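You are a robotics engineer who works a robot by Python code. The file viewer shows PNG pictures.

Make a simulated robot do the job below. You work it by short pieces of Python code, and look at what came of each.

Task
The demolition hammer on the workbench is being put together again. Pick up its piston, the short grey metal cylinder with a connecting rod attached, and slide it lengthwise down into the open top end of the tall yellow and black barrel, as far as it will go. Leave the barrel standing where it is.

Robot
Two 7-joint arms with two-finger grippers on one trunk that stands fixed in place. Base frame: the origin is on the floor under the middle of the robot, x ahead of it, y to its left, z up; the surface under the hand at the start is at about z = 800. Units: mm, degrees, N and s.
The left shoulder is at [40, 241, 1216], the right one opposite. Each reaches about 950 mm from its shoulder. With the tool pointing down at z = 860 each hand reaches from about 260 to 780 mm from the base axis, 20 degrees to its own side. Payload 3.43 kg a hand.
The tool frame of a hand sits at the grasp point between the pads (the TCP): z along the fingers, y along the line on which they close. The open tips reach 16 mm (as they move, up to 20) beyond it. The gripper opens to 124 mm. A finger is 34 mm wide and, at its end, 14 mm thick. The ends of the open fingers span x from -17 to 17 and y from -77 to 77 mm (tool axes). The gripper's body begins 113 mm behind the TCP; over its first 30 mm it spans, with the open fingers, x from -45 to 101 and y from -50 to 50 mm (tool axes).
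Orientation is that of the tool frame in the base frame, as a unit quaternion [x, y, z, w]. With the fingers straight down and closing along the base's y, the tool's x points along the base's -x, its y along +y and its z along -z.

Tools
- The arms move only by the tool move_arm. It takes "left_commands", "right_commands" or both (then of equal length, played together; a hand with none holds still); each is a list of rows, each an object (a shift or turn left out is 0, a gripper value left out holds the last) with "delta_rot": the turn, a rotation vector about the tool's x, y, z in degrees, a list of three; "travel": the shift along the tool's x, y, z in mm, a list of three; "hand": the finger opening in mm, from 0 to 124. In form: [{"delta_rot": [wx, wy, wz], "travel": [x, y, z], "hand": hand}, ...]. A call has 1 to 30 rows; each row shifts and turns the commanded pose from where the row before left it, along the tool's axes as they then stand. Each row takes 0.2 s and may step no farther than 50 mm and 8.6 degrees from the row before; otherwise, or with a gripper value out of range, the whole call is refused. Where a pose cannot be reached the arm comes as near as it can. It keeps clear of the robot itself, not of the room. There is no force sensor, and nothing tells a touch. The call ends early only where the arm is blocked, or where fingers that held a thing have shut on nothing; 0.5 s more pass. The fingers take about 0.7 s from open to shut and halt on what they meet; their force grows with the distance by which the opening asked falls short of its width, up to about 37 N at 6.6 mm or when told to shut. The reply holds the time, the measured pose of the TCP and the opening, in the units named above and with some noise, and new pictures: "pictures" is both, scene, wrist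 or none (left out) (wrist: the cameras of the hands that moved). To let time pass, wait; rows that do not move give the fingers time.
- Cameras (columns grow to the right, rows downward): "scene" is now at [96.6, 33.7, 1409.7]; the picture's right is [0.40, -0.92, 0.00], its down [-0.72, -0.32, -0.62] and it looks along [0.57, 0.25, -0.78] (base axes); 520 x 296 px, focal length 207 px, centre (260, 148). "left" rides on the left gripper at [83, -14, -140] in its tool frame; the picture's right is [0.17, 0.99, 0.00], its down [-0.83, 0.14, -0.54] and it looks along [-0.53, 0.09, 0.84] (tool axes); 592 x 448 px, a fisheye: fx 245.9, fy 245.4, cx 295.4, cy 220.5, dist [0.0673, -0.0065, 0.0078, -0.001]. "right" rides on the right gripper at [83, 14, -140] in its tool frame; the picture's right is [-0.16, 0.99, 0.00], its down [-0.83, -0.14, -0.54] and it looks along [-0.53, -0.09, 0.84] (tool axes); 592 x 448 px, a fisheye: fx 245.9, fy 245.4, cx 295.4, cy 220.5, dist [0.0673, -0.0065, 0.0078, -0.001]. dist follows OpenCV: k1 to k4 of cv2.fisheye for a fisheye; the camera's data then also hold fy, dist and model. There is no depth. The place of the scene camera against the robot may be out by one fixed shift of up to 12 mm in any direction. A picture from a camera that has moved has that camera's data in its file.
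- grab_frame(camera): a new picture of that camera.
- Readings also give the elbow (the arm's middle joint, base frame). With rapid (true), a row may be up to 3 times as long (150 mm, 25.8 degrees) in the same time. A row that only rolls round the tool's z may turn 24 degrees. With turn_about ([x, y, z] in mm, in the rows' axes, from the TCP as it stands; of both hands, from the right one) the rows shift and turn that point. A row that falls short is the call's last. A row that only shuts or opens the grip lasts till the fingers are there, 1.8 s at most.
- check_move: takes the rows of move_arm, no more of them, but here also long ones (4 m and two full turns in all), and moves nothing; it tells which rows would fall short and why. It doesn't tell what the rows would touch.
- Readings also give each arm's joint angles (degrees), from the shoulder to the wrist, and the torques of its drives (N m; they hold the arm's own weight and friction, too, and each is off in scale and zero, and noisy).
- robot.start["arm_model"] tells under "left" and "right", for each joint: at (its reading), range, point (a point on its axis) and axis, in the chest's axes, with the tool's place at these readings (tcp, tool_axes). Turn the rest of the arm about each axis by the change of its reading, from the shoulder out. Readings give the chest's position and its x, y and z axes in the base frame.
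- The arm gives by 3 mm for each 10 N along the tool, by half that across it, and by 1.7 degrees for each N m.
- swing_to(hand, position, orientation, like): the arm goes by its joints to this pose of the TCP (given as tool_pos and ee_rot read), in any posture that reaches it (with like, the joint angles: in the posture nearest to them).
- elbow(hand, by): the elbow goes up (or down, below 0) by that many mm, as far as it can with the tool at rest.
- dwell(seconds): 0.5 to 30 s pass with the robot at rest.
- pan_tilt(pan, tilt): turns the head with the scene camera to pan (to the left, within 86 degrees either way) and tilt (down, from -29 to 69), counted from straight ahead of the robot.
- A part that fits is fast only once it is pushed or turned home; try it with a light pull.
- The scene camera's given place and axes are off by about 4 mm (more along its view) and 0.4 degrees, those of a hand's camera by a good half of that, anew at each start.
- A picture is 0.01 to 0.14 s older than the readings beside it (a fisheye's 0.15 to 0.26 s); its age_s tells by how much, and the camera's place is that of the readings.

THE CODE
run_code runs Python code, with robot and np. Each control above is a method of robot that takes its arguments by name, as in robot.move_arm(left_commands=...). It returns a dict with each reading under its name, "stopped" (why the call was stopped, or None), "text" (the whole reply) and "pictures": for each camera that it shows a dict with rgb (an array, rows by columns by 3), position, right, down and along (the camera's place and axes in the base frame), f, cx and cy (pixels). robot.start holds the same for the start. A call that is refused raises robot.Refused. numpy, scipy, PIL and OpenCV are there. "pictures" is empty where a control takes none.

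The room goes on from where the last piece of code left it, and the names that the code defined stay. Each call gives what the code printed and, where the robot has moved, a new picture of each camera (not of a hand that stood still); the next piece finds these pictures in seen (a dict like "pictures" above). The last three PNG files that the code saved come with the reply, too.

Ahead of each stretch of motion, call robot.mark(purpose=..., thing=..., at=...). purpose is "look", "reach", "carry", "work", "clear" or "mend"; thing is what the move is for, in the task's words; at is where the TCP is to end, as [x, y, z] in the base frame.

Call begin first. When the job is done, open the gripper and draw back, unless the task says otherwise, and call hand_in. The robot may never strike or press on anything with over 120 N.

Request:
begin()

```text
The code runs in /workdir/runs/start0.
t: 0.0
left_tool_pos: [312.7, 134.1, 1233.9]
left_ee_rot: [-0.015, 1.0, -0.001, 0.0]
left_opening: 124.0
left_joint angles: [121.3, 39.8, -75.2, 122.1, -97.8, 131.3, -135.4]
left_joint torques: [10.94, -2.7, 7.2, -4.5, -0.09, -0.01, 0.07]
left_elbow: [292.6, 450.1, 1379.0]
right_tool_pos: [326.7, -94.3, 1177.1]
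right_ee_rot: [-0.013, 1.0, 0.001, -0.001]
right_opening: 124.0
right_joint angles: [109.5, 33.1, -72.3, 124.3, -106.0, 128.9, -130.5]
right_joint torques: [16.1, -0.89, 6.22, -3.94, -0.11, 0.15, 0.04]
right_elbow: [342.6, -415.0, 1334.2]
chest position: [-0.8, -0.4, 1215.2]
chest axes: [[1.0, 0.0, 0.0], [0.0, 1.0, 0.0], [0.0, 0.0, 1.0]]
head pan, tilt: [23.7, 51.6]
at 0 s; pictures: scene, right, left
```

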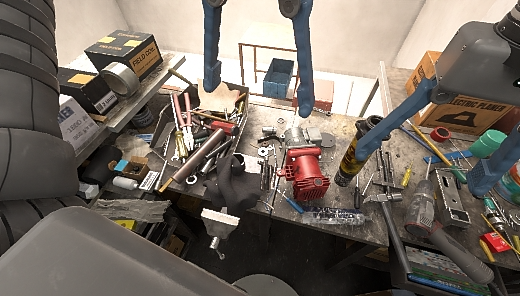

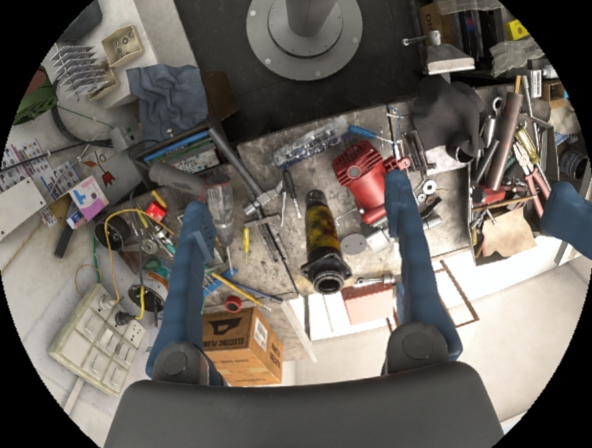

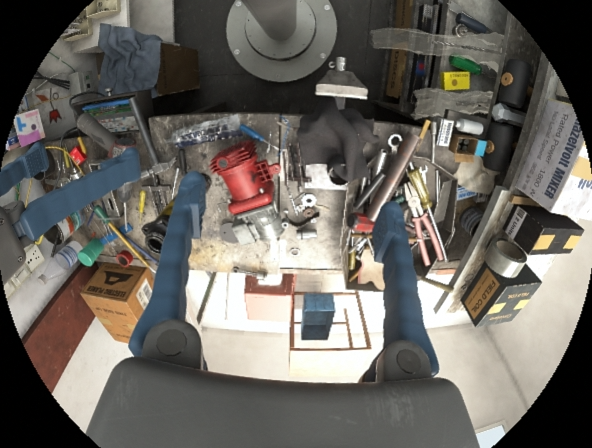

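```python
from PIL import Image
import cv2
print(robot.start.keys())
P=robot.start['pictures']
for k,v in P.items():
    print(k,{a:(b if a!='rgb' else b.shape) for a,b in v.items()})
def crop(p,box,s,name):
    im=Image.fromarray(p['rgb']).crop(box)
    im=im.resize((im.width*s,im.height*s),Image.LANCZOS); im.save(name)
crop(P['scene'],(220,80,460,240),5,'a.png')
crop(P['right'],(230,110,450,310),5,'b.png')
crop(P['left'],(130,100,370,290),5,'c.png')
print(robot.start['arm_model'])
```

```text
dict_keys(['stopped', 'text', 't', 'left_tool_pos', 'left_ee_rot', 'left_opening', 'left_joint angles', 'left_joint torques', 'left_elbow', 'right_tool_pos', 'right_ee_rot', 'right_opening', 'right_joint angles', 'right_joint torques', 'right_elbow', 'chest position', 'chest axes', 'head pan, tilt', 'pictures', 'arm_model'])
scene {'position': array([  96.6,   33.7, 1409.7]), 'right': array([ 0.4021, -0.9156,  0.    ]), 'down': array([-0.7177, -0.3152, -0.6209]), 'along': array([ 0.5685,  0.2497, -0.7839]), 'f': 206.9, 'cx': 260.0, 'cy': 148.0, 'age_s': 0.117, 'rgb': (296, 520, 3)}
right {'position': array([ 243.9,  -82.8, 1317. ]), 'right': array([0.1402, 0.9901, 0.0024]), 'down': array([ 0.8345, -0.1194,  0.5379]), 'along': array([ 0.5329, -0.0735, -0.843 ]), 'f': 245.9, 'cx': 295.4, 'cy': 220.5, 'fy': 245.4, 'dist': array([ 0.0673, -0.0065,  0.0078, -0.001 ]), 'model': 'fisheye', 'age_s': 0.183, 'rgb': (448, 592, 3)}
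left {'position': array([ 230.5,  117. , 1373.8]), 'right': array([-1.935e-01,  9.811e-01,  1.000e-04]), 'down': array([0.8259, 0.1629, 0.5396]), 'along': array([ 0.5294,  0.1046, -0.8419]), 'f': 245.9, 'cx': 295.4, 'cy': 220.5, 'fy': 245.4, 'dist': array([ 0.0673, -0.0065,  0.0078, -0.001 ]), 'model': 'fisheye', 'age_s': 0.216, 'rgb': (448, 592, 3)}
{'left': {'at': [121.27, 39.76, -75.22, 122.08, -97.76, 131.28, -135.4], 'range': [[-66.0, 170.0], [-23.0, 147.0], [-147.0, 147.0], [2.0, 144.0], [-164.0, 164.0], [-164.0, 164.0], [-172.0, 172.0]], 'point': [[40.0, 168.4, 0.0], [40.0, 241.3, 0.0], [112.2, 311.5, 43.8], [293.0, 452.3, 163.0], [315.6, 353.7, 208.6], [312.6, 134.3, 263.9], [312.6, 134.3, 208.9]], 'axis': [[0.0, -1.0, 0.0], [-0.519, 0.0, 0.8547], [-0.6571, -0.6396, -0.399], [0.6413, -0.1961, -0.7418], [0.0132, 0.9695, -0.2448], [0.5899, 0.6341, 0.5], [0.0, 0.0003, 1.0]], 'slides': [False, False, False, False, False, False, False], 'tcp': [312.6, 134.2, 18.9], 'tool_axes': [[-0.9996, -0.029, 0.0], [-0.029, 0.9996, -0.0003], [0.0, -0.0003, -1.0]]}, 'right': {'at': [109.54, 33.08, -72.26, 124.31, -105.99, 128.92, -130.49], 'range': [[-66.0, 170.0], [-23.0, 147.0], [-147.0, 147.0], [2.0, 144.0], [-164.0, 164.0], [-164.0, 164.0], [-172.0, 172.0]], 'point': [[40.0, -168.3, 0.0], [40.0, -241.2, 0.0], [126.8, -301.2, 30.8], [341.4, -416.2, 117.0], [355.3, -313.3, 156.1], [327.1, -94.6, 206.5], [327.0, -94.4, 151.5]], 'axis': [[0.0, -1.0, 0.0], [0.3345, 0.0, -0.9424], [0.7897, -0.5458, 0.2803], [-0.4753, -0.2553, 0.842], [-0.1247, 0.9668, 0.2229], [-0.674, 0.5453, -0.4983], [-0.0012, 0.0019, -1.0]], 'slides': [False, False, False, False, False, False, False], 'tcp': [326.8, -94.1, -38.5], 'tool_axes': [[-0.9996, -0.027, 0.0011], [-0.027, 0.9996, 0.0019], [-0.0012, 0.0019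, -1.0]]}}
at 0 s; pictures: a.png, b.png, c.png
```

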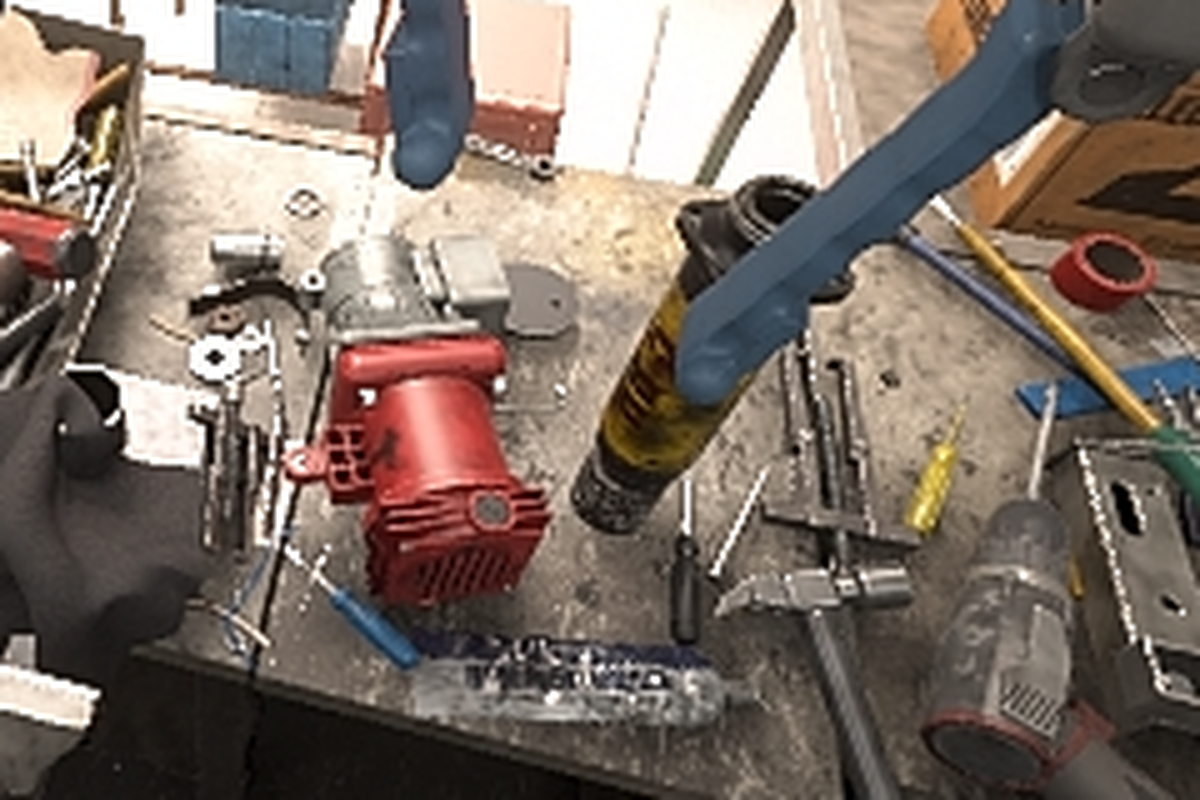

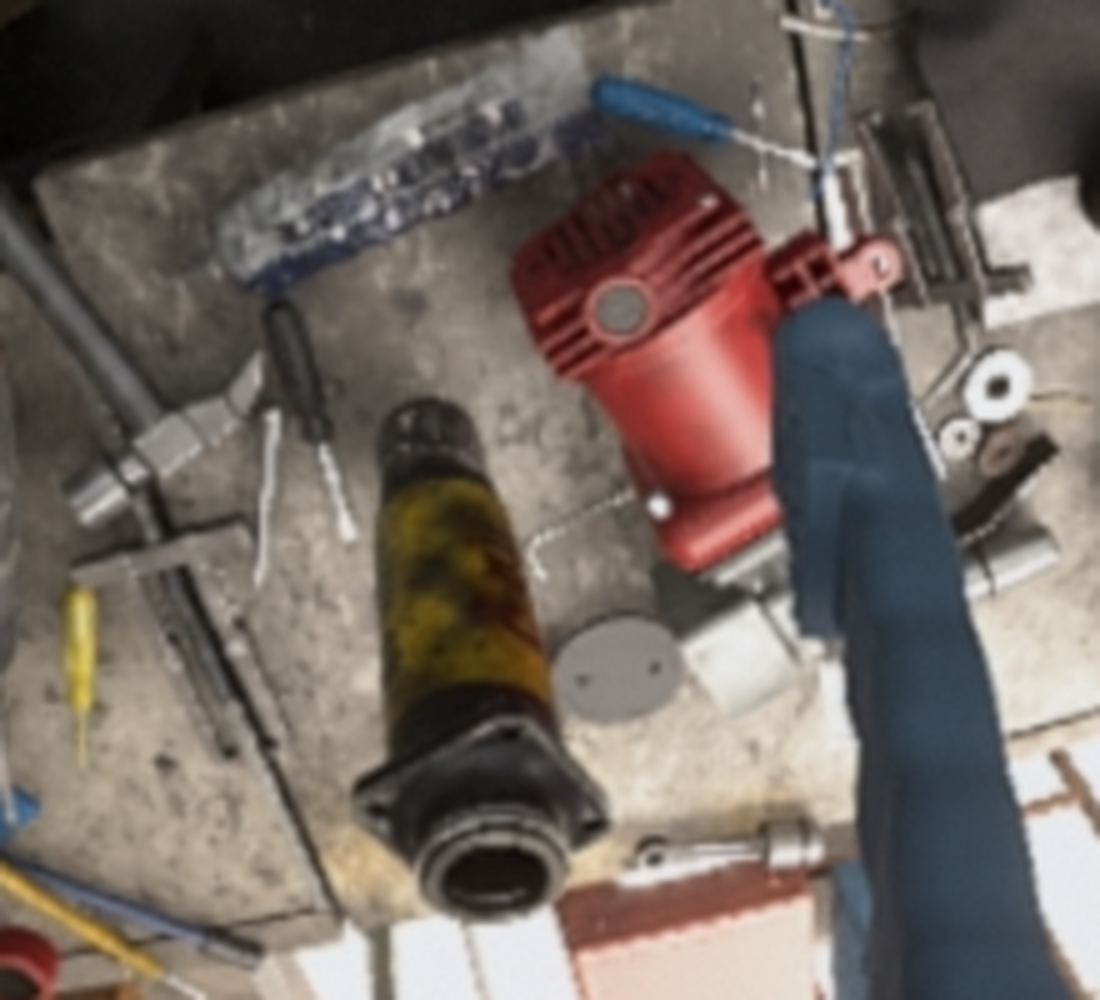

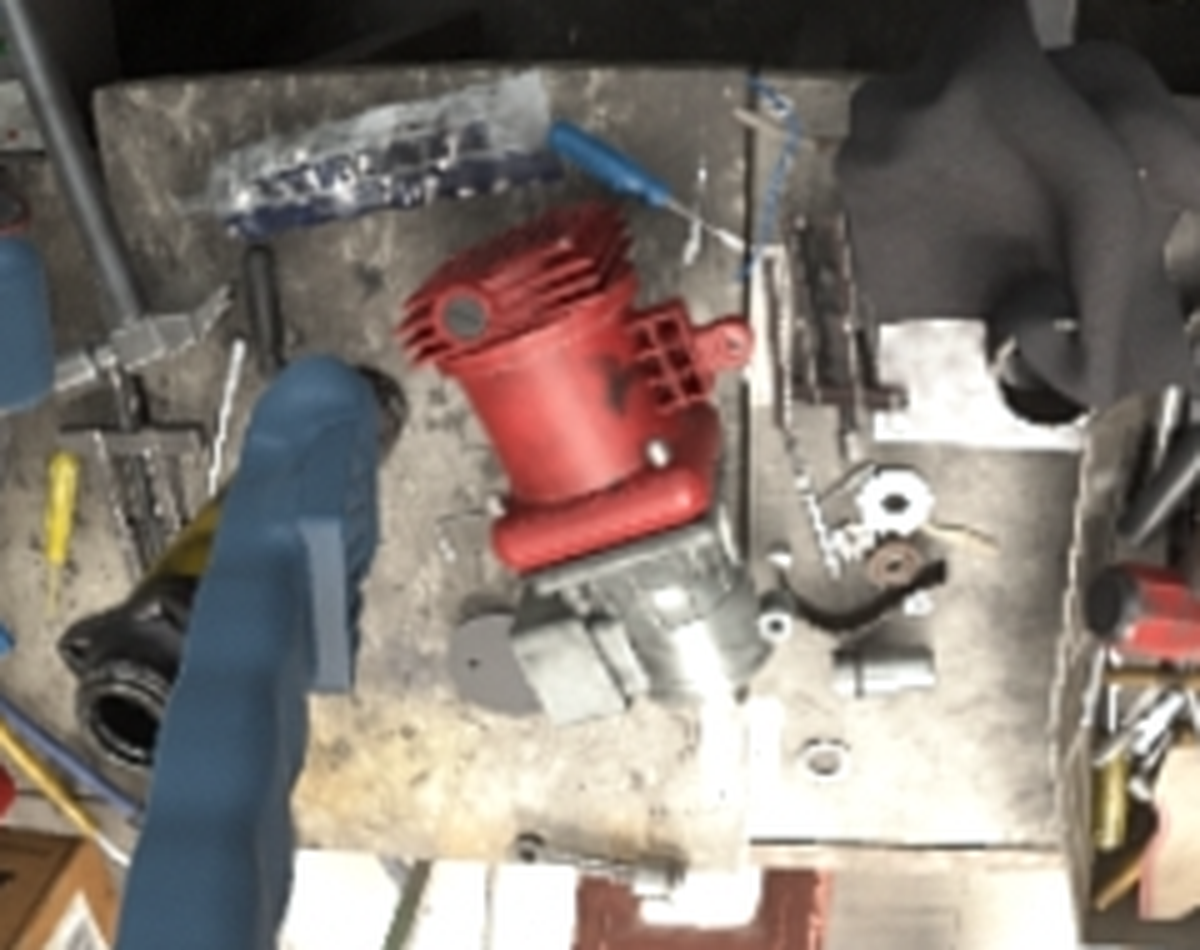

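```python
from scipy.spatial.transform import Rotation as Rot
from scipy.optimize import least_squares
def ray(p,u,v):
    if p.get('model')=='fisheye':
        K=np.array([[p['f'],0,p['cx']],[0,p['fy'],p['cy']],[0,0,1.]])
        xd=(u-p['cx'])/p['f']; yd=(v-p['cy'])/p['fy']; td=np.hypot(xd,yd); k=p['dist']; t=td
        for _ in range(20):
            t-= (t*(1+k[0]*t**2+k[1]*t**4+k[2]*t**6+k[3]*t**8)-td)/(1+3*k[0]*t**2+5*k[1]*t**4+7*k[2]*t**6+9*k[3]*t**8)
        d=np.array([np.sin(t)*xd/max(td,1e-9),np.sin(t)*yd/max(td,1e-9),np.cos(t)])
    else:
        d=np.array([(u-p['cx'])/p['f'],(v-p['cy'])/p['f'],1.])
    w=d[0]*np.array(p['right'])+d[1]*np.array(p['down'])+d[2]*np.array(p['along'])
    return np.array(p['position'],float),w/np.linalg.norm(w)
def proj(p,X):
    X=np.atleast_2d(X)-np.array(p['position'])
    x=X@p['right'];y=X@p['down'];z=X@p['along']
    if p.get('model')=='fisheye':
        r=np.hypot(x,y);t=np.arctan2(r,z);k=p['dist'];td=t*(1+k[0]*t**2+k[1]*t**4+k[2]*t**6+k[3]*t**8)
        return np.c_[p['cx']+p['f']*td*x/np.maximum(r,1e-9),p['cy']+p['fy']*td*y/np.maximum(r,1e-9)]
    return np.c_[p['cx']+p['f']*x/z,p['cy']+p['f']*y/z]
def tri(obs):
    A=np.zeros((3,3));b=np.zeros(3)
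    for p,u,v in obs:
        o,d=ray(p,u,v);M=np.eye(3)-np.outer(d,d);A+=M;b+=M@o
    X=np.linalg.solve(A,b)
    return X.round(1),[(proj(p,X)[0]-[u,v]).round(1) for p,u,v in obs]
def onz(p,u,v,z):
    o,d=ray(p,u,v);return (o+d*(z-o[2])/d[2]).round(1)
S,R,L=P['scene'],P['right'],P['left']
s=lambda x,y:(S,220+x/5-.5,80+y/5-.5)
r=lambda x,y:(R,230+x/5-.5,110+y/5-.5)
l=lambda x,y:(L,130+x/5-.5,100+y/5-.5)
print('eye',tri([s(543,167),r(652,857),l(530,848)]))
print('piston',tri([r(795,843),l(660,877)]))
print('barrel top',tri([s(782,205),r(493,877),l(125,722)]))
print('washer',tri([s(215,357),r(998,386),l(895,500)]))
print('disc hole',tri([s(556,303),r(583,680),l(474,662)]))
print('red cap',tri([s(490,511),r(620,310),l(463,316)]))
print('yellow sd end',tri([s(920,528),r(80,592),l(64,457)]))
print('barrel base', onz(*s(610,497),800),onz(*r(428,440),800))
crop(R,(340,260,410,305),14,'a.png')
crop(L,(220,250,290,295),14,'b.png')
crop(S,(290,90,350,130),14,'c.png')
```

```text
eye (array([793.8,  34.6, 826. ]), [array([-0.4,  1.6]), array([0.8, 0.9]), array([-0.6,  1.1])])
piston (array([794.6, 119.8, 826.9]), [array([-0. ,  0.1]), array([ 0. , -0.1])])
barrel top (array([ 511.2,  -71.3, 1078.2]), [array([-0. ,  1.6]), array([1.1, 0.8]), array([-0.4,  1.2])])
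washer (array([509.7, 205.4, 822.5]), [array([-0.,  1.]), array([0.8, 1. ]), array([-0.2,  0.3])])
disc hole (array([654.5,  -5.1, 823.9]), [array([-0.6,  1.3]), array([0.7, 1.2]), array([-0.7,  0.5])])
red cap (array([417.3,   1.1, 903.3]), [array([0. , 0.5]), array([0.5, 0.7]), array([-0.1, -0.1])])
yellow sd end (array([ 567.4, -253.6,  817.2]), [array([-1.8,  0.7]), array([-0.2,  1.2]), array([-1.1,  0. ])])
barrel base [527.6 -76.2 800. ] [513.4 -72.7 800. ]
at 0 s; pictures: a.png, b.png, c.png
```

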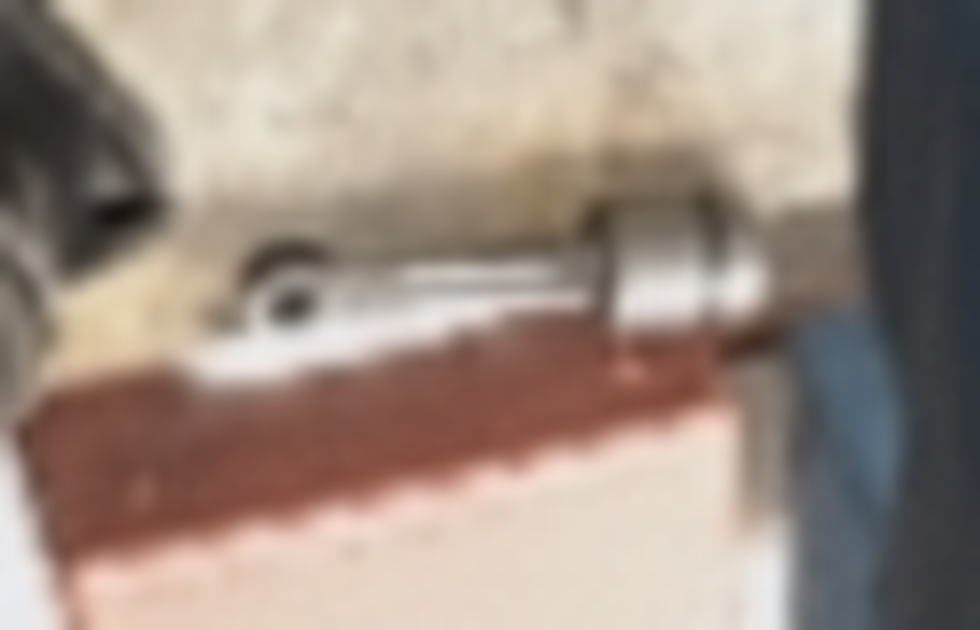

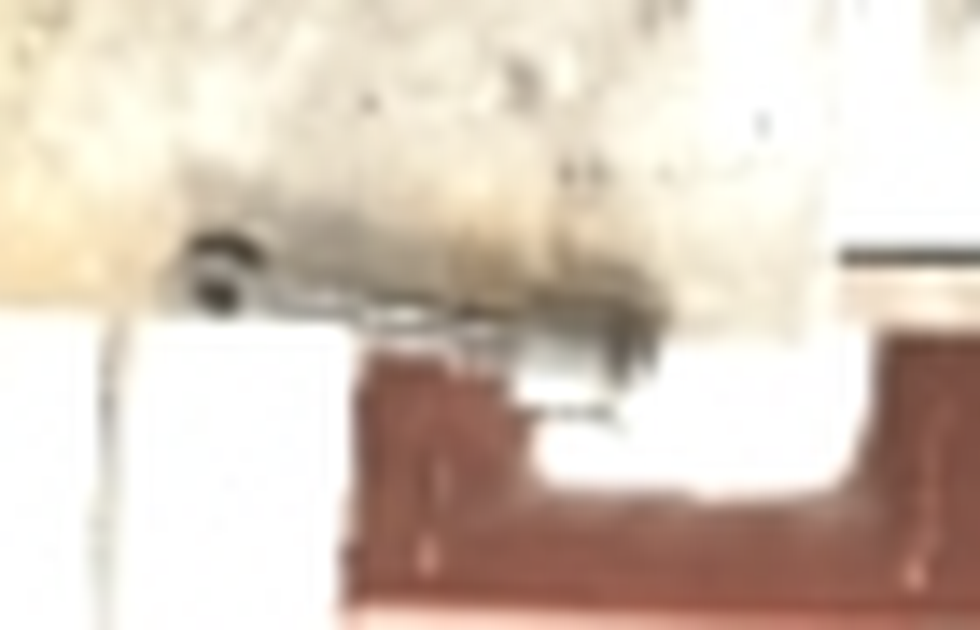

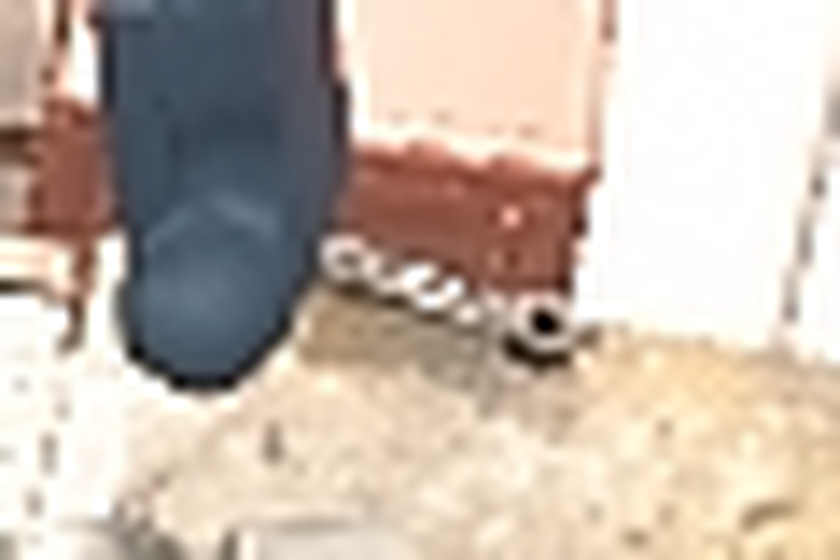

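```python
def avg(cam,n=6):
    fr=[robot.grab_frame(camera=cam) for _ in range(n)]
    ps=[f['pictures'][cam] for f in fr]
    p=dict(ps[-1]); p['rgbf']=np.mean([q['rgb'].astype(float) for q in ps],0); p['rgb']=p['rgbf'].round().astype(np.uint8)
    for k in ('position','right','down','along'):
        p[k]=np.mean([q[k] for q in ps],0)
    p['sd']=np.std([q['position'] for q in ps],0)
    return p,fr
S0,fr=avg('scene');R0,_=avg('right');L0,fr=avg('left')
print(fr[-1]['text'])
print(S0['position'],R0['position'],L0['position'],L0['sd'])
crop(S0,(180,0,340,130),7,'a.png')
crop(L0,(0,130,220,330),5,'b.png')
crop(R0,(372,150,592,380),5,'c.png')
```

```text
taken
[  96.6   33.7 1409.7] [ 243.9  -82.8 1317. ] [ 230.5  117.  1373.8] [0. 0. 0.]
at 0 s; pictures: a.png, b.png, c.png
```

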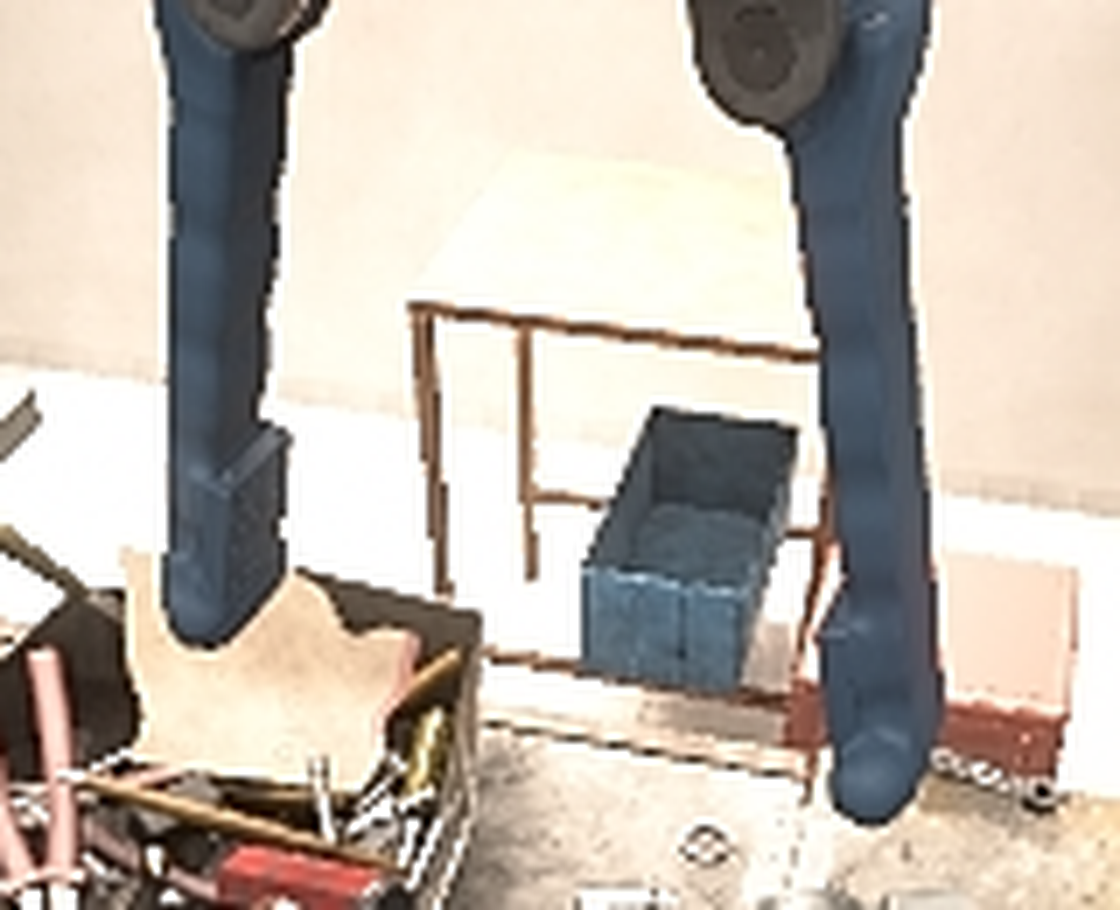

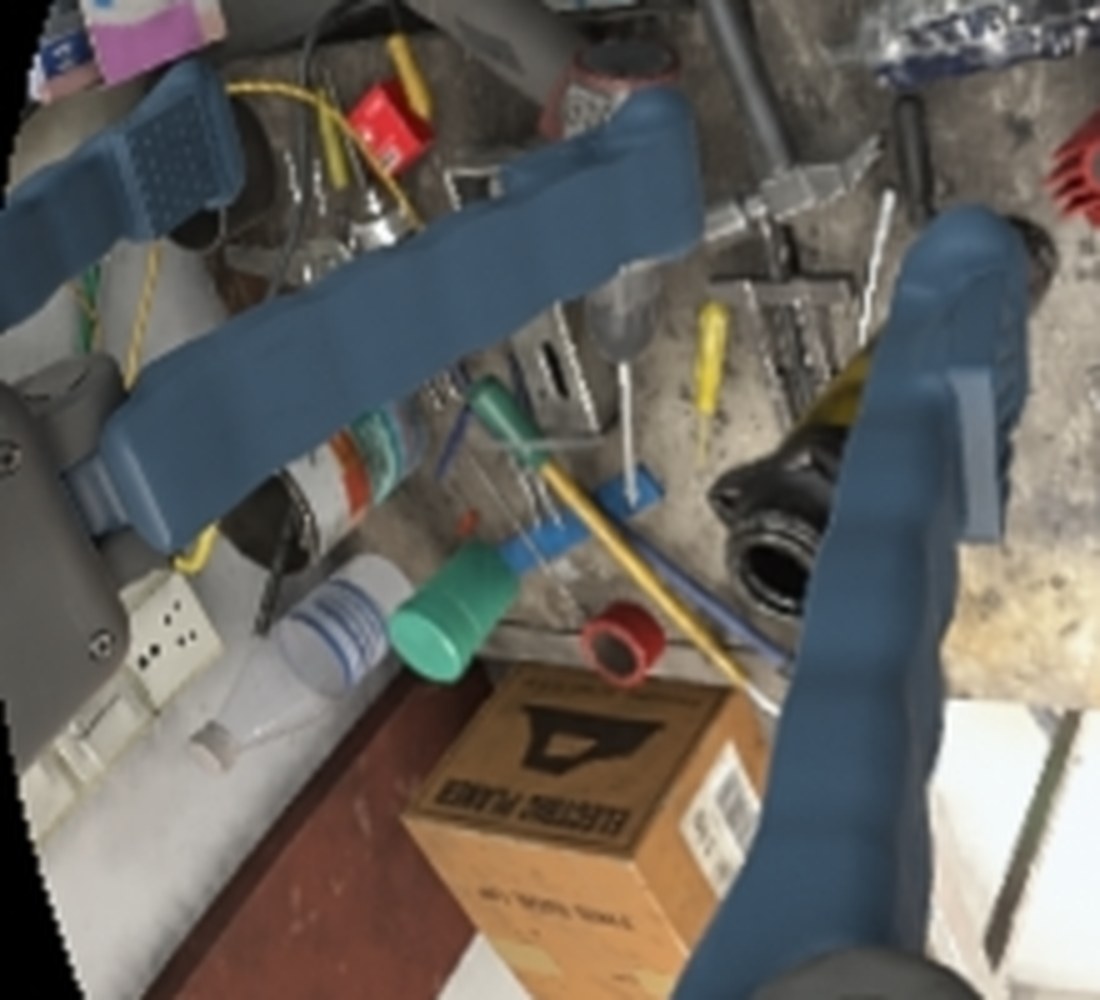

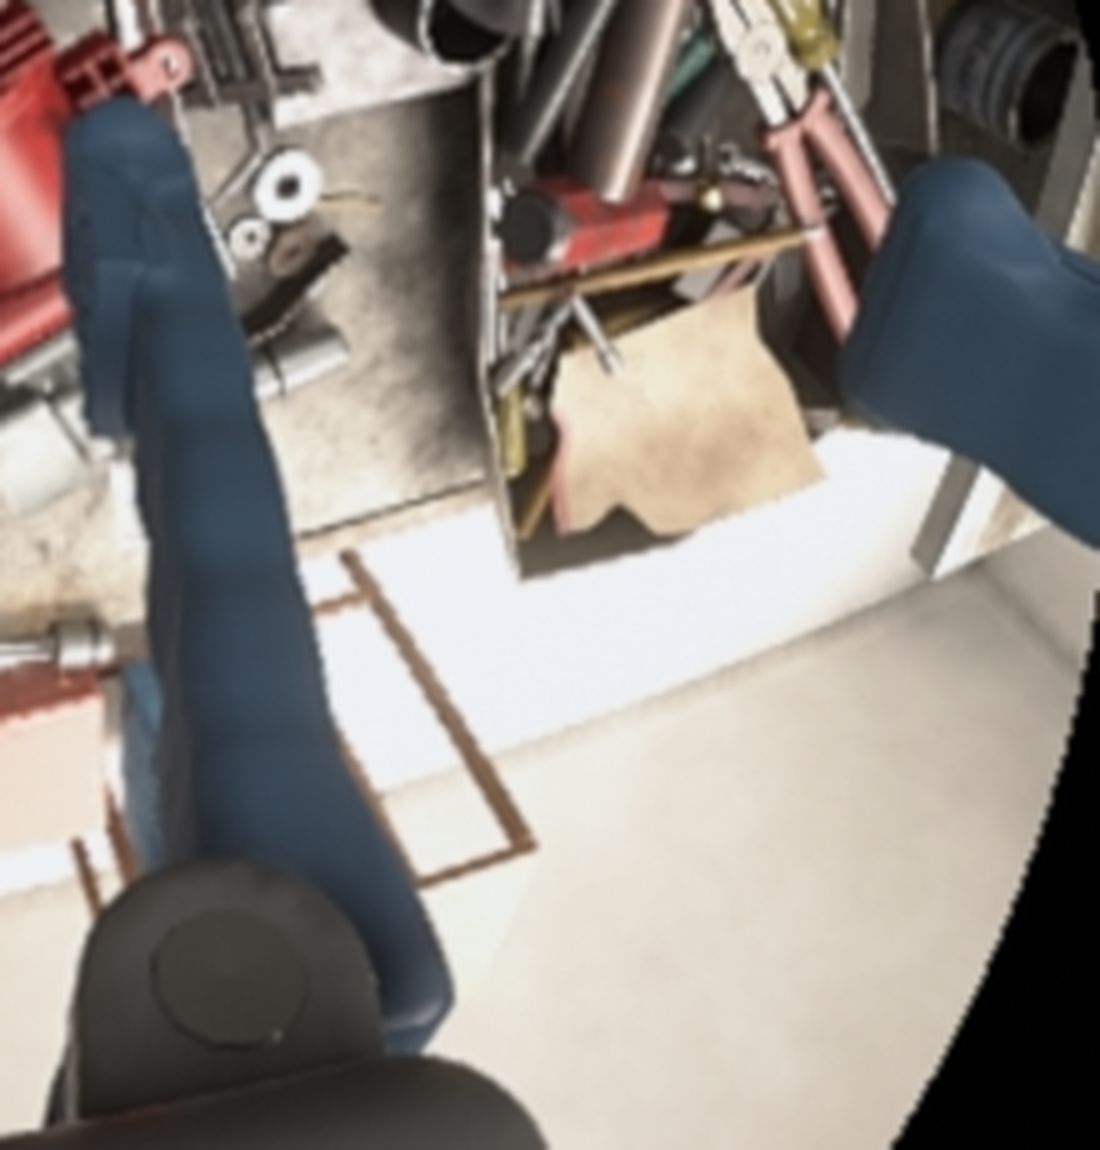

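```python
AM=robot.start['arm_model']; CH=np.array(robot.start['chest position'])
def fk(h,q,pts=False):
    m=AM[h]; Rm=np.eye(3); t=np.zeros(3); out=[]
    for i in range(7):
        a=np.array(m['axis'][i]);a=a/np.linalg.norm(a);p=np.array(m['point'][i])
        out.append(Rm@p+t+CH)
        Ri=Rot.from_rotvec(a*np.radians(q[i]-m['at'][i])).as_matrix()
        t=Rm@(p-Ri@p)+t; Rm=Rm@Ri
    T=Rm@np.array(m['tool_axes']).T; pos=Rm@np.array(m['tcp'])+t+CH
    return (pos,T,out) if pts else (pos,T)
def ik(h,pos,T,q0,w=0.002):
    rg=np.array(AM[h]['range']); q0=np.clip(q0,rg[:,0]+.1,rg[:,1]-.1)
    def f(q):
        p,Tq=fk(h,q)
        return np.r_[p-pos,np.degrees(Rot.from_matrix(Tq@T.T).as_rotvec())*3,w*(q-q0)]
    s_=least_squares(f,q0,bounds=(rg[:,0],rg[:,1]))
    return s_.x,np.linalg.norm(s_.fun[:6])
def frame(x,z):
    z=np.array(z,float);z/=np.linalg.norm(z);x=np.array(x,float);x-=z*(x@z);x/=np.linalg.norm(x)
    return np.c_[x,np.cross(z,x),z]
def pose(rd,h='left'):
    return np.array(rd[h+'_tool_pos'],float),Rot.from_quat(rd[h+'_ee_rot']).as_matrix()
def row(p0,T0,p1,T1,hand=None):
    d={'delta_rot':np.degrees(Rot.from_matrix(T0.T@T1).as_rotvec()).tolist(),'travel':(T0.T@(np.array(p1)-p0)).tolist()}
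    if hand is not None: d['hand']=float(hand)
    return d
p0,T0=pose(robot.start)
q0=np.array(robot.start['left_joint angles'])
for x in (795,810,825):
  for tau in (15,20,25,30,35,40):
    t=np.radians(tau);T=frame([0,-1,0],[np.sin(t),0,-np.cos(t)])
    z=826-(x-795)*0.9
    pp=np.array([x,55,z])-8*T[:,2]
    q,e=ik('left',pp,T,q0)
    c=robot.check_move(left_commands=[row(p0,T0,pp,T)])
    print(x,tau,q.round(0),round(e,1),c['text'][:250])
```

```text
795 15 [  76.  -10.  -79.   10. -131.   71.  -87.] 17.3 left hand would fall short: row 1 (row 1: the arm is stretched; short by 32.0 mm and 5.0 degrees; no clear posture reaches the last pose from here; it does with the tool turned by [0.0, -30.0, 0.0] degrees about the base axes)
795 20 [  76.  -10.  -77.   10. -135.   69.  -85.] 5.8 left hand would fall short: row 1 (row 1: the arm is stretched; short by 9.0 mm and 1.0 degrees; no clear posture reaches the last pose from here; it does with the tool turned by [0.0, -30.0, 0.0] degrees about the base axes)
795 25 [  76.   -2.  -89.   28. -132.   67.  -72.] 0.0 every row is in reach
795 30 [  73.    3.  -85.   40. -144.   67.  -63.] 0.0 every row is in reach
795 35 [  70.    6.  -82.   48. -154.   67.  -56.] 0.0 every row is in reach
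795 40 [  67.    9.  -79.   54. -164.   66.  -51.] 0.0 every row is in reach
810 15 [  75.   -9.  -78.   10. -131.   67.  -86.] 28.3 left hand would fall short: row 1 (row 1: the arm is stretched; short by 52.0 mm and 7.0 degrees; no clear posture reaches the last pose from here)
810 20 [  75.  -10.  -78.   10. -133.   64.  -84.] 17.0 left hand would fall short: row 1 (row 1: the arm is stretched; short by 30.0 mm and 4.0 degrees; no clear posture reaches the last pose from here)
810 25 [  74.  -10.  -78.   10. -135.   61.  -81.] 6.1 left hand would fall short: row 1 (row 1: the arm is stretched; short by 9.0 mm and 1.0 degrees; no clear posture reaches the last pose from here; it does with the tool turned by [0.0, -30.0, 0.0] degrees about the base axes)
810 30 [  74.   -3.  -89.   26. -134.   60.  -68.] 0.0 every row is in reach
810 35 [  71.    2.  -84.   38. -148.   60.  -58.] 0.0 every row is in reach
810 40 [  67.    5.  -81.   45. -159.   60.  -52.] 0.0 every row is in reach
825 15 [  74.   -9.  -77.   10. -131.   62.  -85.] 39.7 left hand would fall short: row 1 (row 1: the arm is stretched; short by 72.0 mm and 9.0 degrees; no clear posture reaches the last pose from here)
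825 20 [  73.   -9.  -78.   10. -132.   59.  -82.] 28.8 left hand would fall short: row 1 (row 1: the arm is stretched; short by 51.0 mm and 6.0 degrees; no clear posture reaches the last pose from here)
825 25 [  73.  -10.  -79.   10. -133.   56.  -79.] 18.1 left hand would fall short: row 1 (row 1: the arm is stretched; short by 29.0 mm and 4.0 degrees; no clear posture reaches the last pose from here)
825 30 [  72.  -10.  -77.   10. -138.   54.  -76.] 7.8 left hand would fall short: row 1 (row 1: the arm is stretched; short by 10.0 mm and 1.0 degrees; no clear posture reaches the last pose from here)
825 35 [  72.   -6.  -90.   20. -134.   51.  -64.] 0.0 every row is in reach
825 40 [  69.    0.  -84.   34. -152.   53.  -53.] 0.0 every row is in reach
at 0 s; pictures: scene
```

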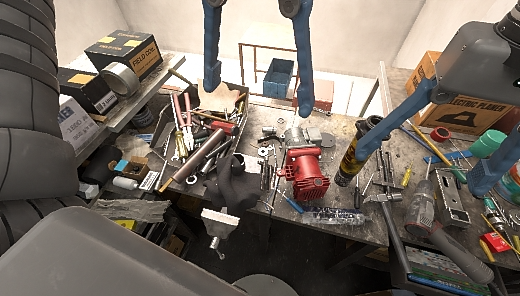

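```python
from scipy.spatial.transform import Slerp
cmd={'p':p0.copy(),'T':T0.copy()}
log=[]
def go(poses,hands=None,check=True):
    rows=[];p,T=cmd['p'],cmd['T']
    for i,(p1,T1) in enumerate(poses):
        rows.append(row(p,T,p1,T1,None if hands is None else hands[i]));p,T=np.array(p1,float),T1
    mx=max(np.linalg.norm(r_['travel']) for r_ in rows),max(np.linalg.norm(r_['delta_rot']) for r_ in rows)
    if check:
        c=robot.check_move(left_commands=rows)
        if 'every row is in reach' not in c['text']:
            print('NOT MOVED',c['text']);return None
    rd=robot.move_arm(left_commands=rows)
    cmd['p'],cmd['T']=p,T
    pm,Tm=pose(rd)
    print('max step',np.round(mx,1),'stopped',rd['stopped'],'t',rd['t'],'pos',pm,'err',(pm-p).round(1),np.degrees(Rot.from_matrix(Tm@T.T).as_rotvec()).round(2),'open',rd['left_opening'])
    print(' q',rd['left_joint angles'],'tq',rd['left_joint torques'],'elbow',rd['left_elbow'])
    log.append(rd);return rd
def slerp(Ta,Tb,s_):
    return Ta@Rot.from_rotvec(Rot.from_matrix(Ta.T@Tb).as_rotvec()*s_).as_matrix()
def bez(Ps,t):
    Ps=[np.array(p,float) for p in Ps]
    while len(Ps)>1: Ps=[a*(1-t)+b*t for a,b in zip(Ps,Ps[1:])]
    return Ps[0]
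def ease(n):
    u=np.arange(1,n+1)/n; return 0.35*u+0.65*(3*u**2-2*u**3)
def tiltT(tau,yaw=0):
    t=np.radians(tau);return Rot.from_euler('z',yaw,degrees=True).as_matrix()@frame([0,-1,0],[np.sin(t),0,-np.cos(t)])
Tg=tiltT(31)
B=[p0,[600,90,1150],[750,55,910]]
path=lambda t:(bez(B,t),slerp(T0,Tg,t))
robot.mark(purpose='reach',thing='piston',at=[806,55,820])
ts=0.4*ease(8)
rd=go([path(t) for t in ts],[124-(124-44)*t/0.4 for t in ts])
L1,_=avg('left');R1,_=avg('right');S1,_=avg('scene')
crop(L1,(0,0,592,448),2,'a.png')
```

```text
max step [37.8  6. ] stopped None t 2.3 pos [ 520.    99.7 1142.4] err [-0.6 -0.6  0.6] [0.14 0.17 0.  ] open 44.0
 q [105.4, 34.9, -82.8, 105.3, -120.0, 112.9, -109.1] tq [15.35, 0.23, 10.96, -1.79, -0.37, -0.23, 0.04] elbow [344.4, 424.6, 1302.9]
at 2 s; pictures: scene, left, a.png
```

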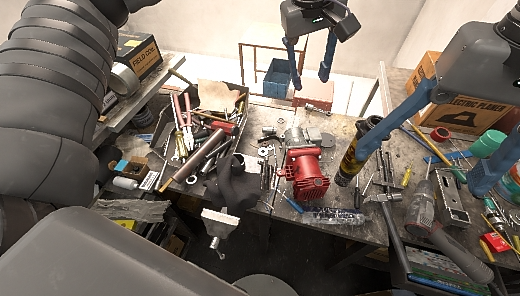

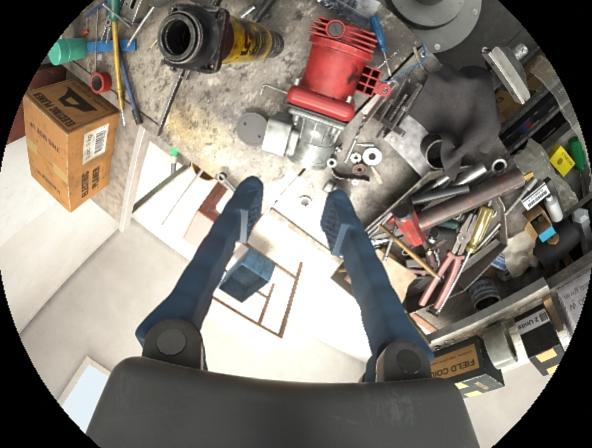

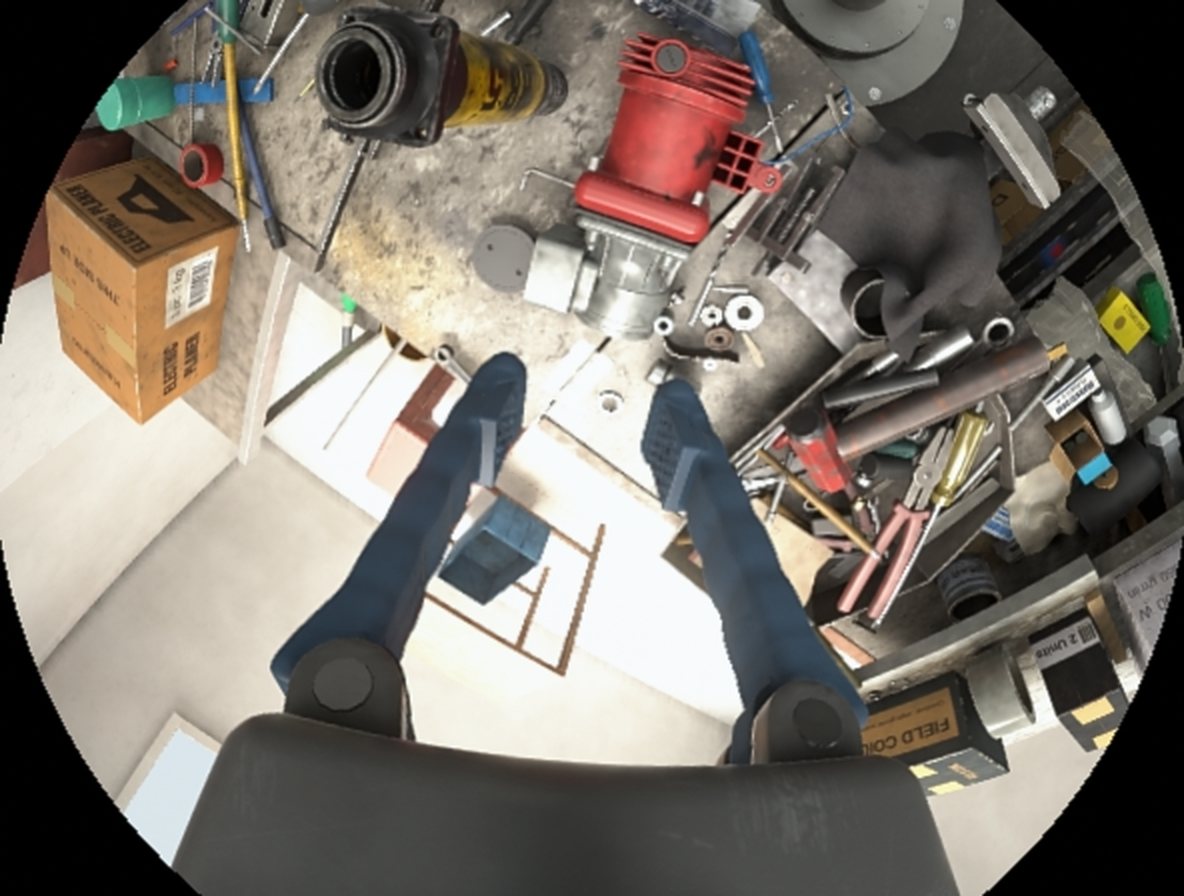

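```python
l1=lambda x,y:(L1,x/2-.5,y/2-.5)
print('eye',tri([l(530,848),l1(444,354)]),tri([r(652,857),l(530,848),l1(444,354)]))
print('barrel top',tri([l(125,722),l1(356,74)]),tri([r(493,877),l(125,722),l1(356,74)]))
print('washer',tri([l(895,500),l1(744,313)]))
print('nut',tri([l(825,758),l1(610,402)]))
print('box corner',tri([l(557,722),l1(525,298),r(733,712)]))
print('gear lug',tri([l(773,626),l1(663,326),s(313,280)]))
crop(L1,(145,0,295,85),8,'a.png')
crop(S1,(285,95,345,125),16,'b.png')
crop(R1,(295,240,365,305),14,'c.png')
```

```text
eye (array([840.8,  30.7, 776.2]), [array([0.5, 0.4]), array([-0.2, -0.8])]) (array([811.4,  34.6, 807.7]), [array([-0.6,  0.4]), array([0.2, 0.9]), array([ 1.4, -1. ])])
barrel top (array([ 527.5,  -82.2, 1057.3]), [array([ 0.5, -0.1]), array([-0.8, -0.5])]) (array([ 519.8,  -74.1, 1068.9]), [array([-1.1,  0.2]), array([1.2, 1.4]), array([ 1.2, -2.4])])
washer (array([523.8, 211.9, 795. ]), [array([0.5, 0.5]), array([-0.1, -0.9])])
nut (array([713.4, 210.5, 785.2]), [array([0.3, 0.4]), array([-0. , -0.6])])
box corner (array([644.1,  56.1, 875.2]), [array([0.9, 0.6]), array([ 1.9, -1.6]), array([-1.1,  1.5])])
gear lug (array([574. , 157.1, 862.7]), [array([0.5, 1.5]), array([ 0.7, -0.7]), array([0.3, 0.7])])
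at 2 s; pictures: a.png, b.png, c.png
```

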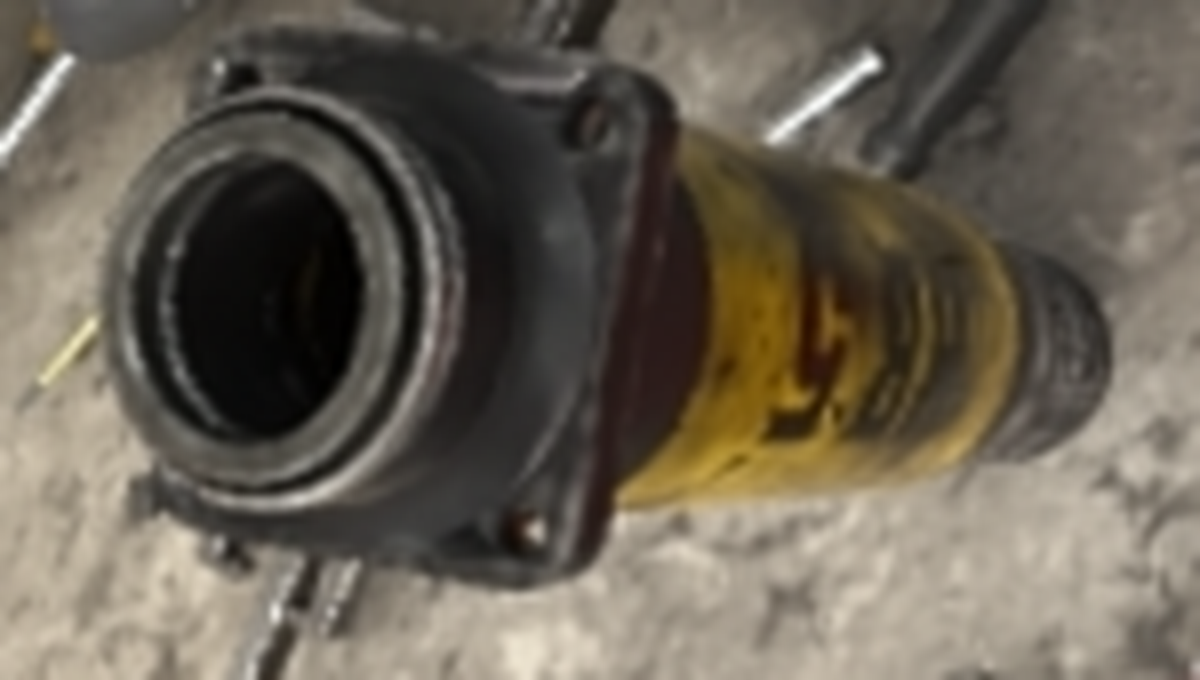

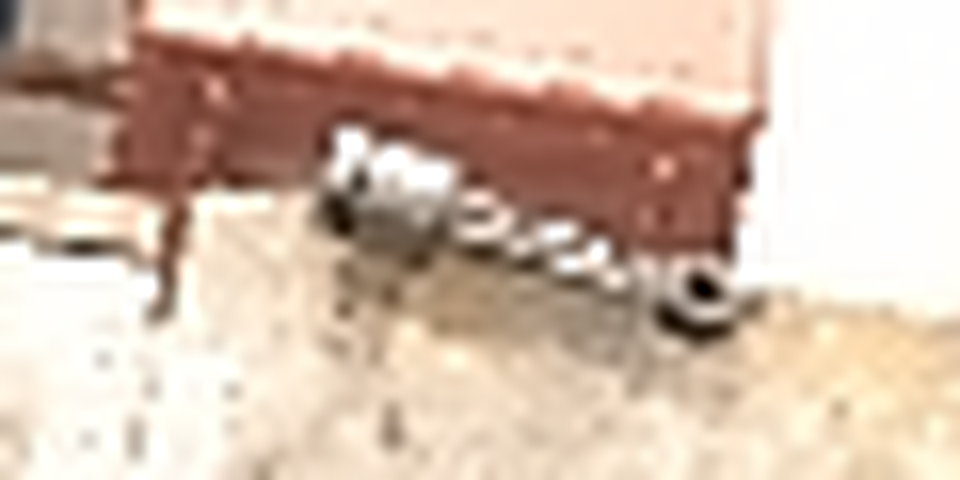

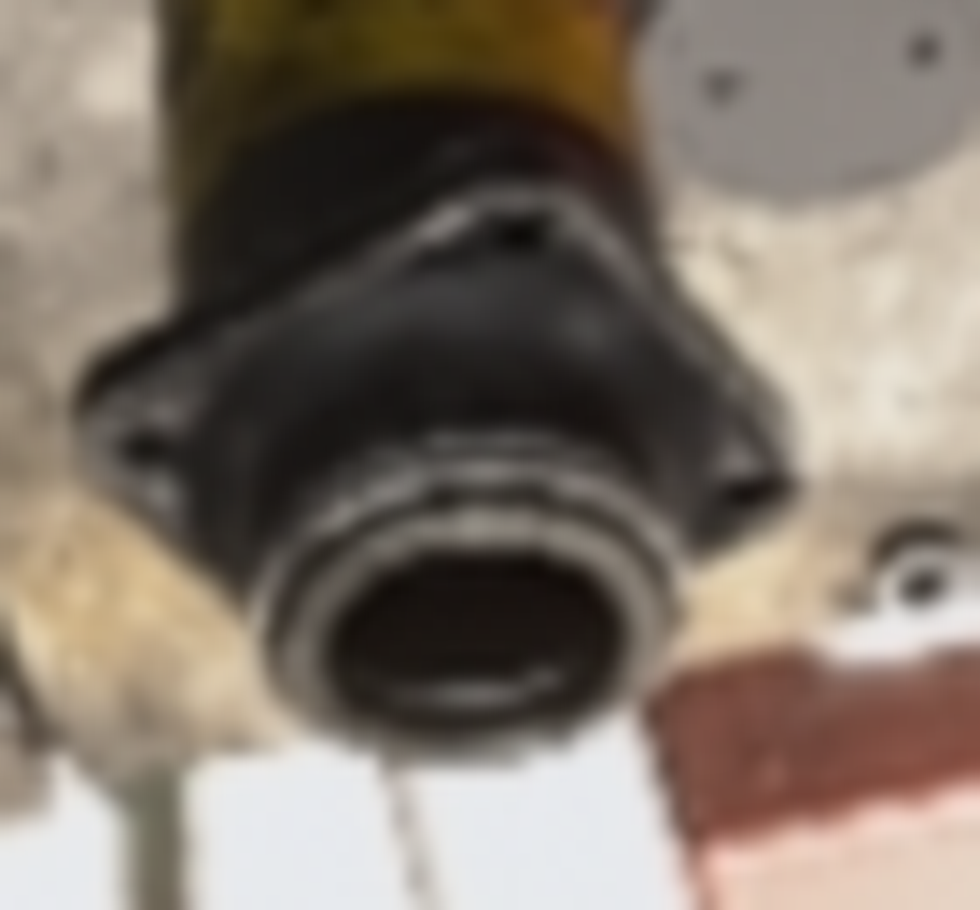

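```python
ts=0.4+0.6*ease(11)
rd=go([path(t) for t in ts])
L2,_=avg('left');R2,_=avg('right');S2,_=avg('scene')
crop(L2,(0,0,592,448),2,'a.png')
```

```text
max step [39.6  6.7] stopped None t 5.1 pos [748.6  54.9 911.4] err [-1.4 -0.1  1.4] [ 0.3   0.23 -0.17] open 44.0
 q [80.5, 13.9, -89.2, 66.3, -146.7, 79.8, -53.8] tq [20.12, -0.07, 9.94, 0.86, -0.64, -0.36, 0.15] elbow [397.9, 299.5, 1156.8]
at 5 s; pictures: scene, left, a.png
```

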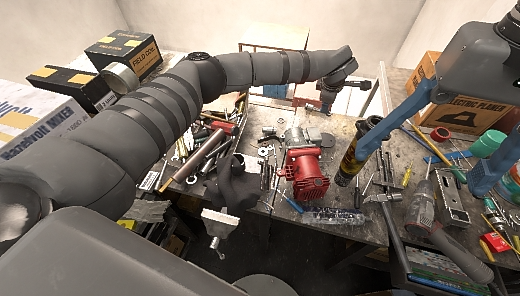

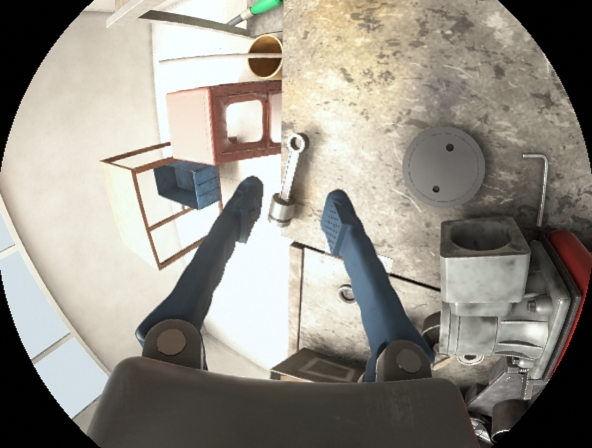

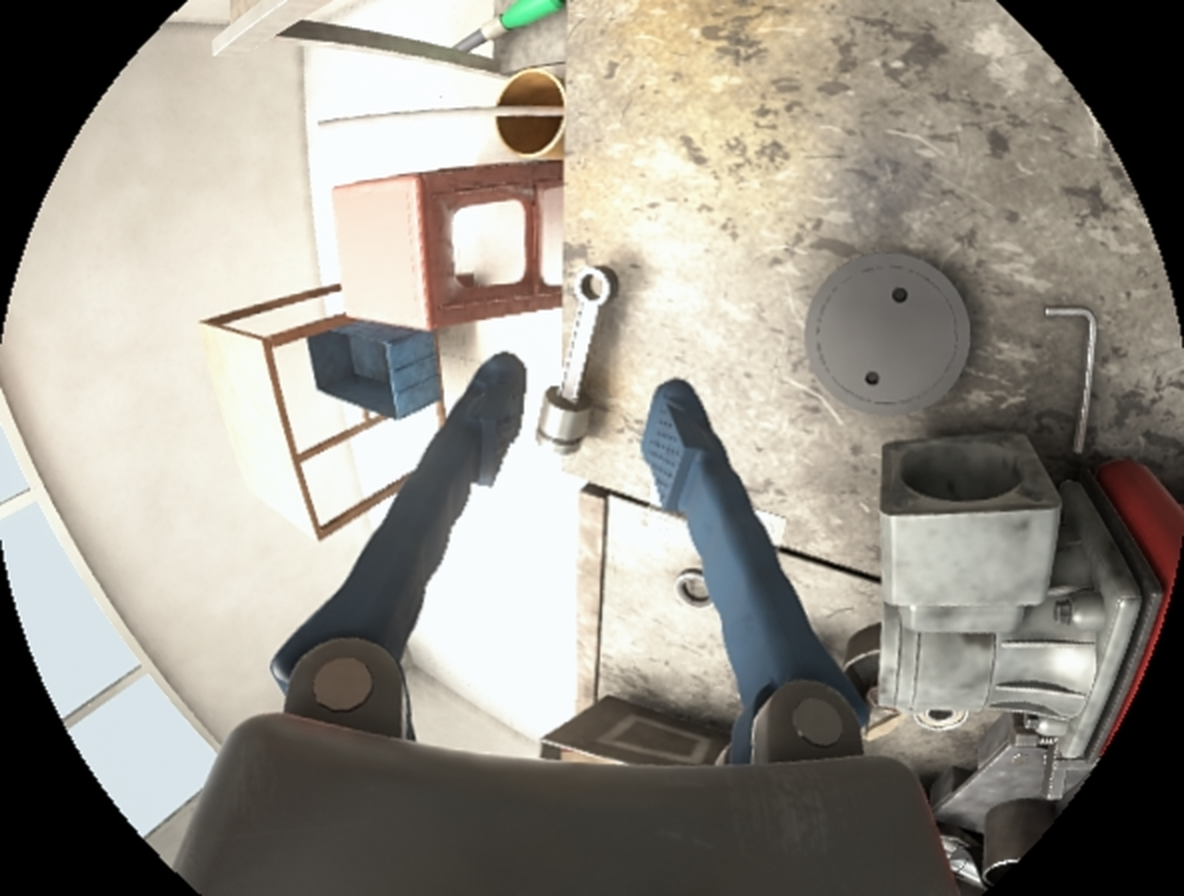

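```python
def ortho(p,z=800,xr=(330,880),yr=(-330,330),res=1.0):
    xs=np.arange(xr[0],xr[1],res);ys=np.arange(yr[0],yr[1],res)
    Y,X=np.meshgrid(ys,xs)
    uv=proj(p,np.c_[X.ravel(),Y.ravel(),np.full(X.size,z)]).astype(np.float32)
    return cv2.remap(p['rgbf'].astype(np.float32),uv[:,0].reshape(X.shape),uv[:,1].reshape(X.shape),cv2.INTER_CUBIC).clip(0,255)
O={k:ortho(v) for k,v in dict(L0=L0,L1=L1,L2=L2,R=R0,S=S1).items()}
Image.fromarray(np.vstack([np.hstack([O['L0'],O['L1']]),np.hstack([O['L2'],O['R']])]).astype(np.uint8)).save('a.png')
crop(L2,(230,120,360,260),8,'b.png')
for p_,rd_ in ((L0,robot.start),(L1,log[0]),(L2,log[1])):
    pm,Tm=pose(rd_)
    print(Tm.T@(p_['position']-pm),(Tm.T@np.c_[p_['right'],p_['down'],p_['along']]).round(4).tolist(),p_['sd'])
print(fr[-1].keys())
```

```text
[  82.6800985   -14.90656652 -139.86799343] [[0.164, -0.8304, -0.5323], [0.9865, 0.137, 0.0904], [-0.0021, -0.5399, 0.8417]] [0. 0. 0.]
[  82.49653872  -14.18399524 -139.42587772] [[0.1667, -0.8296, -0.533], [0.986, 0.1416, 0.0882], [0.0023, -0.5402, 0.8415]] [0.00000000e+00 7.10542736e-15 2.27373675e-13]
[  82.40918049  -14.9740516  -139.62161276] [[0.168, -0.8314, -0.5296], [0.9858, 0.1411, 0.0912], [-0.0011, -0.5375, 0.8433]] [1.13686838e-13 0.00000000e+00 2.27373675e-13]
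dict_keys(['stopped', 'text', 'taken', 'pictures'])
at 5 s; pictures: a.png, b.png
```

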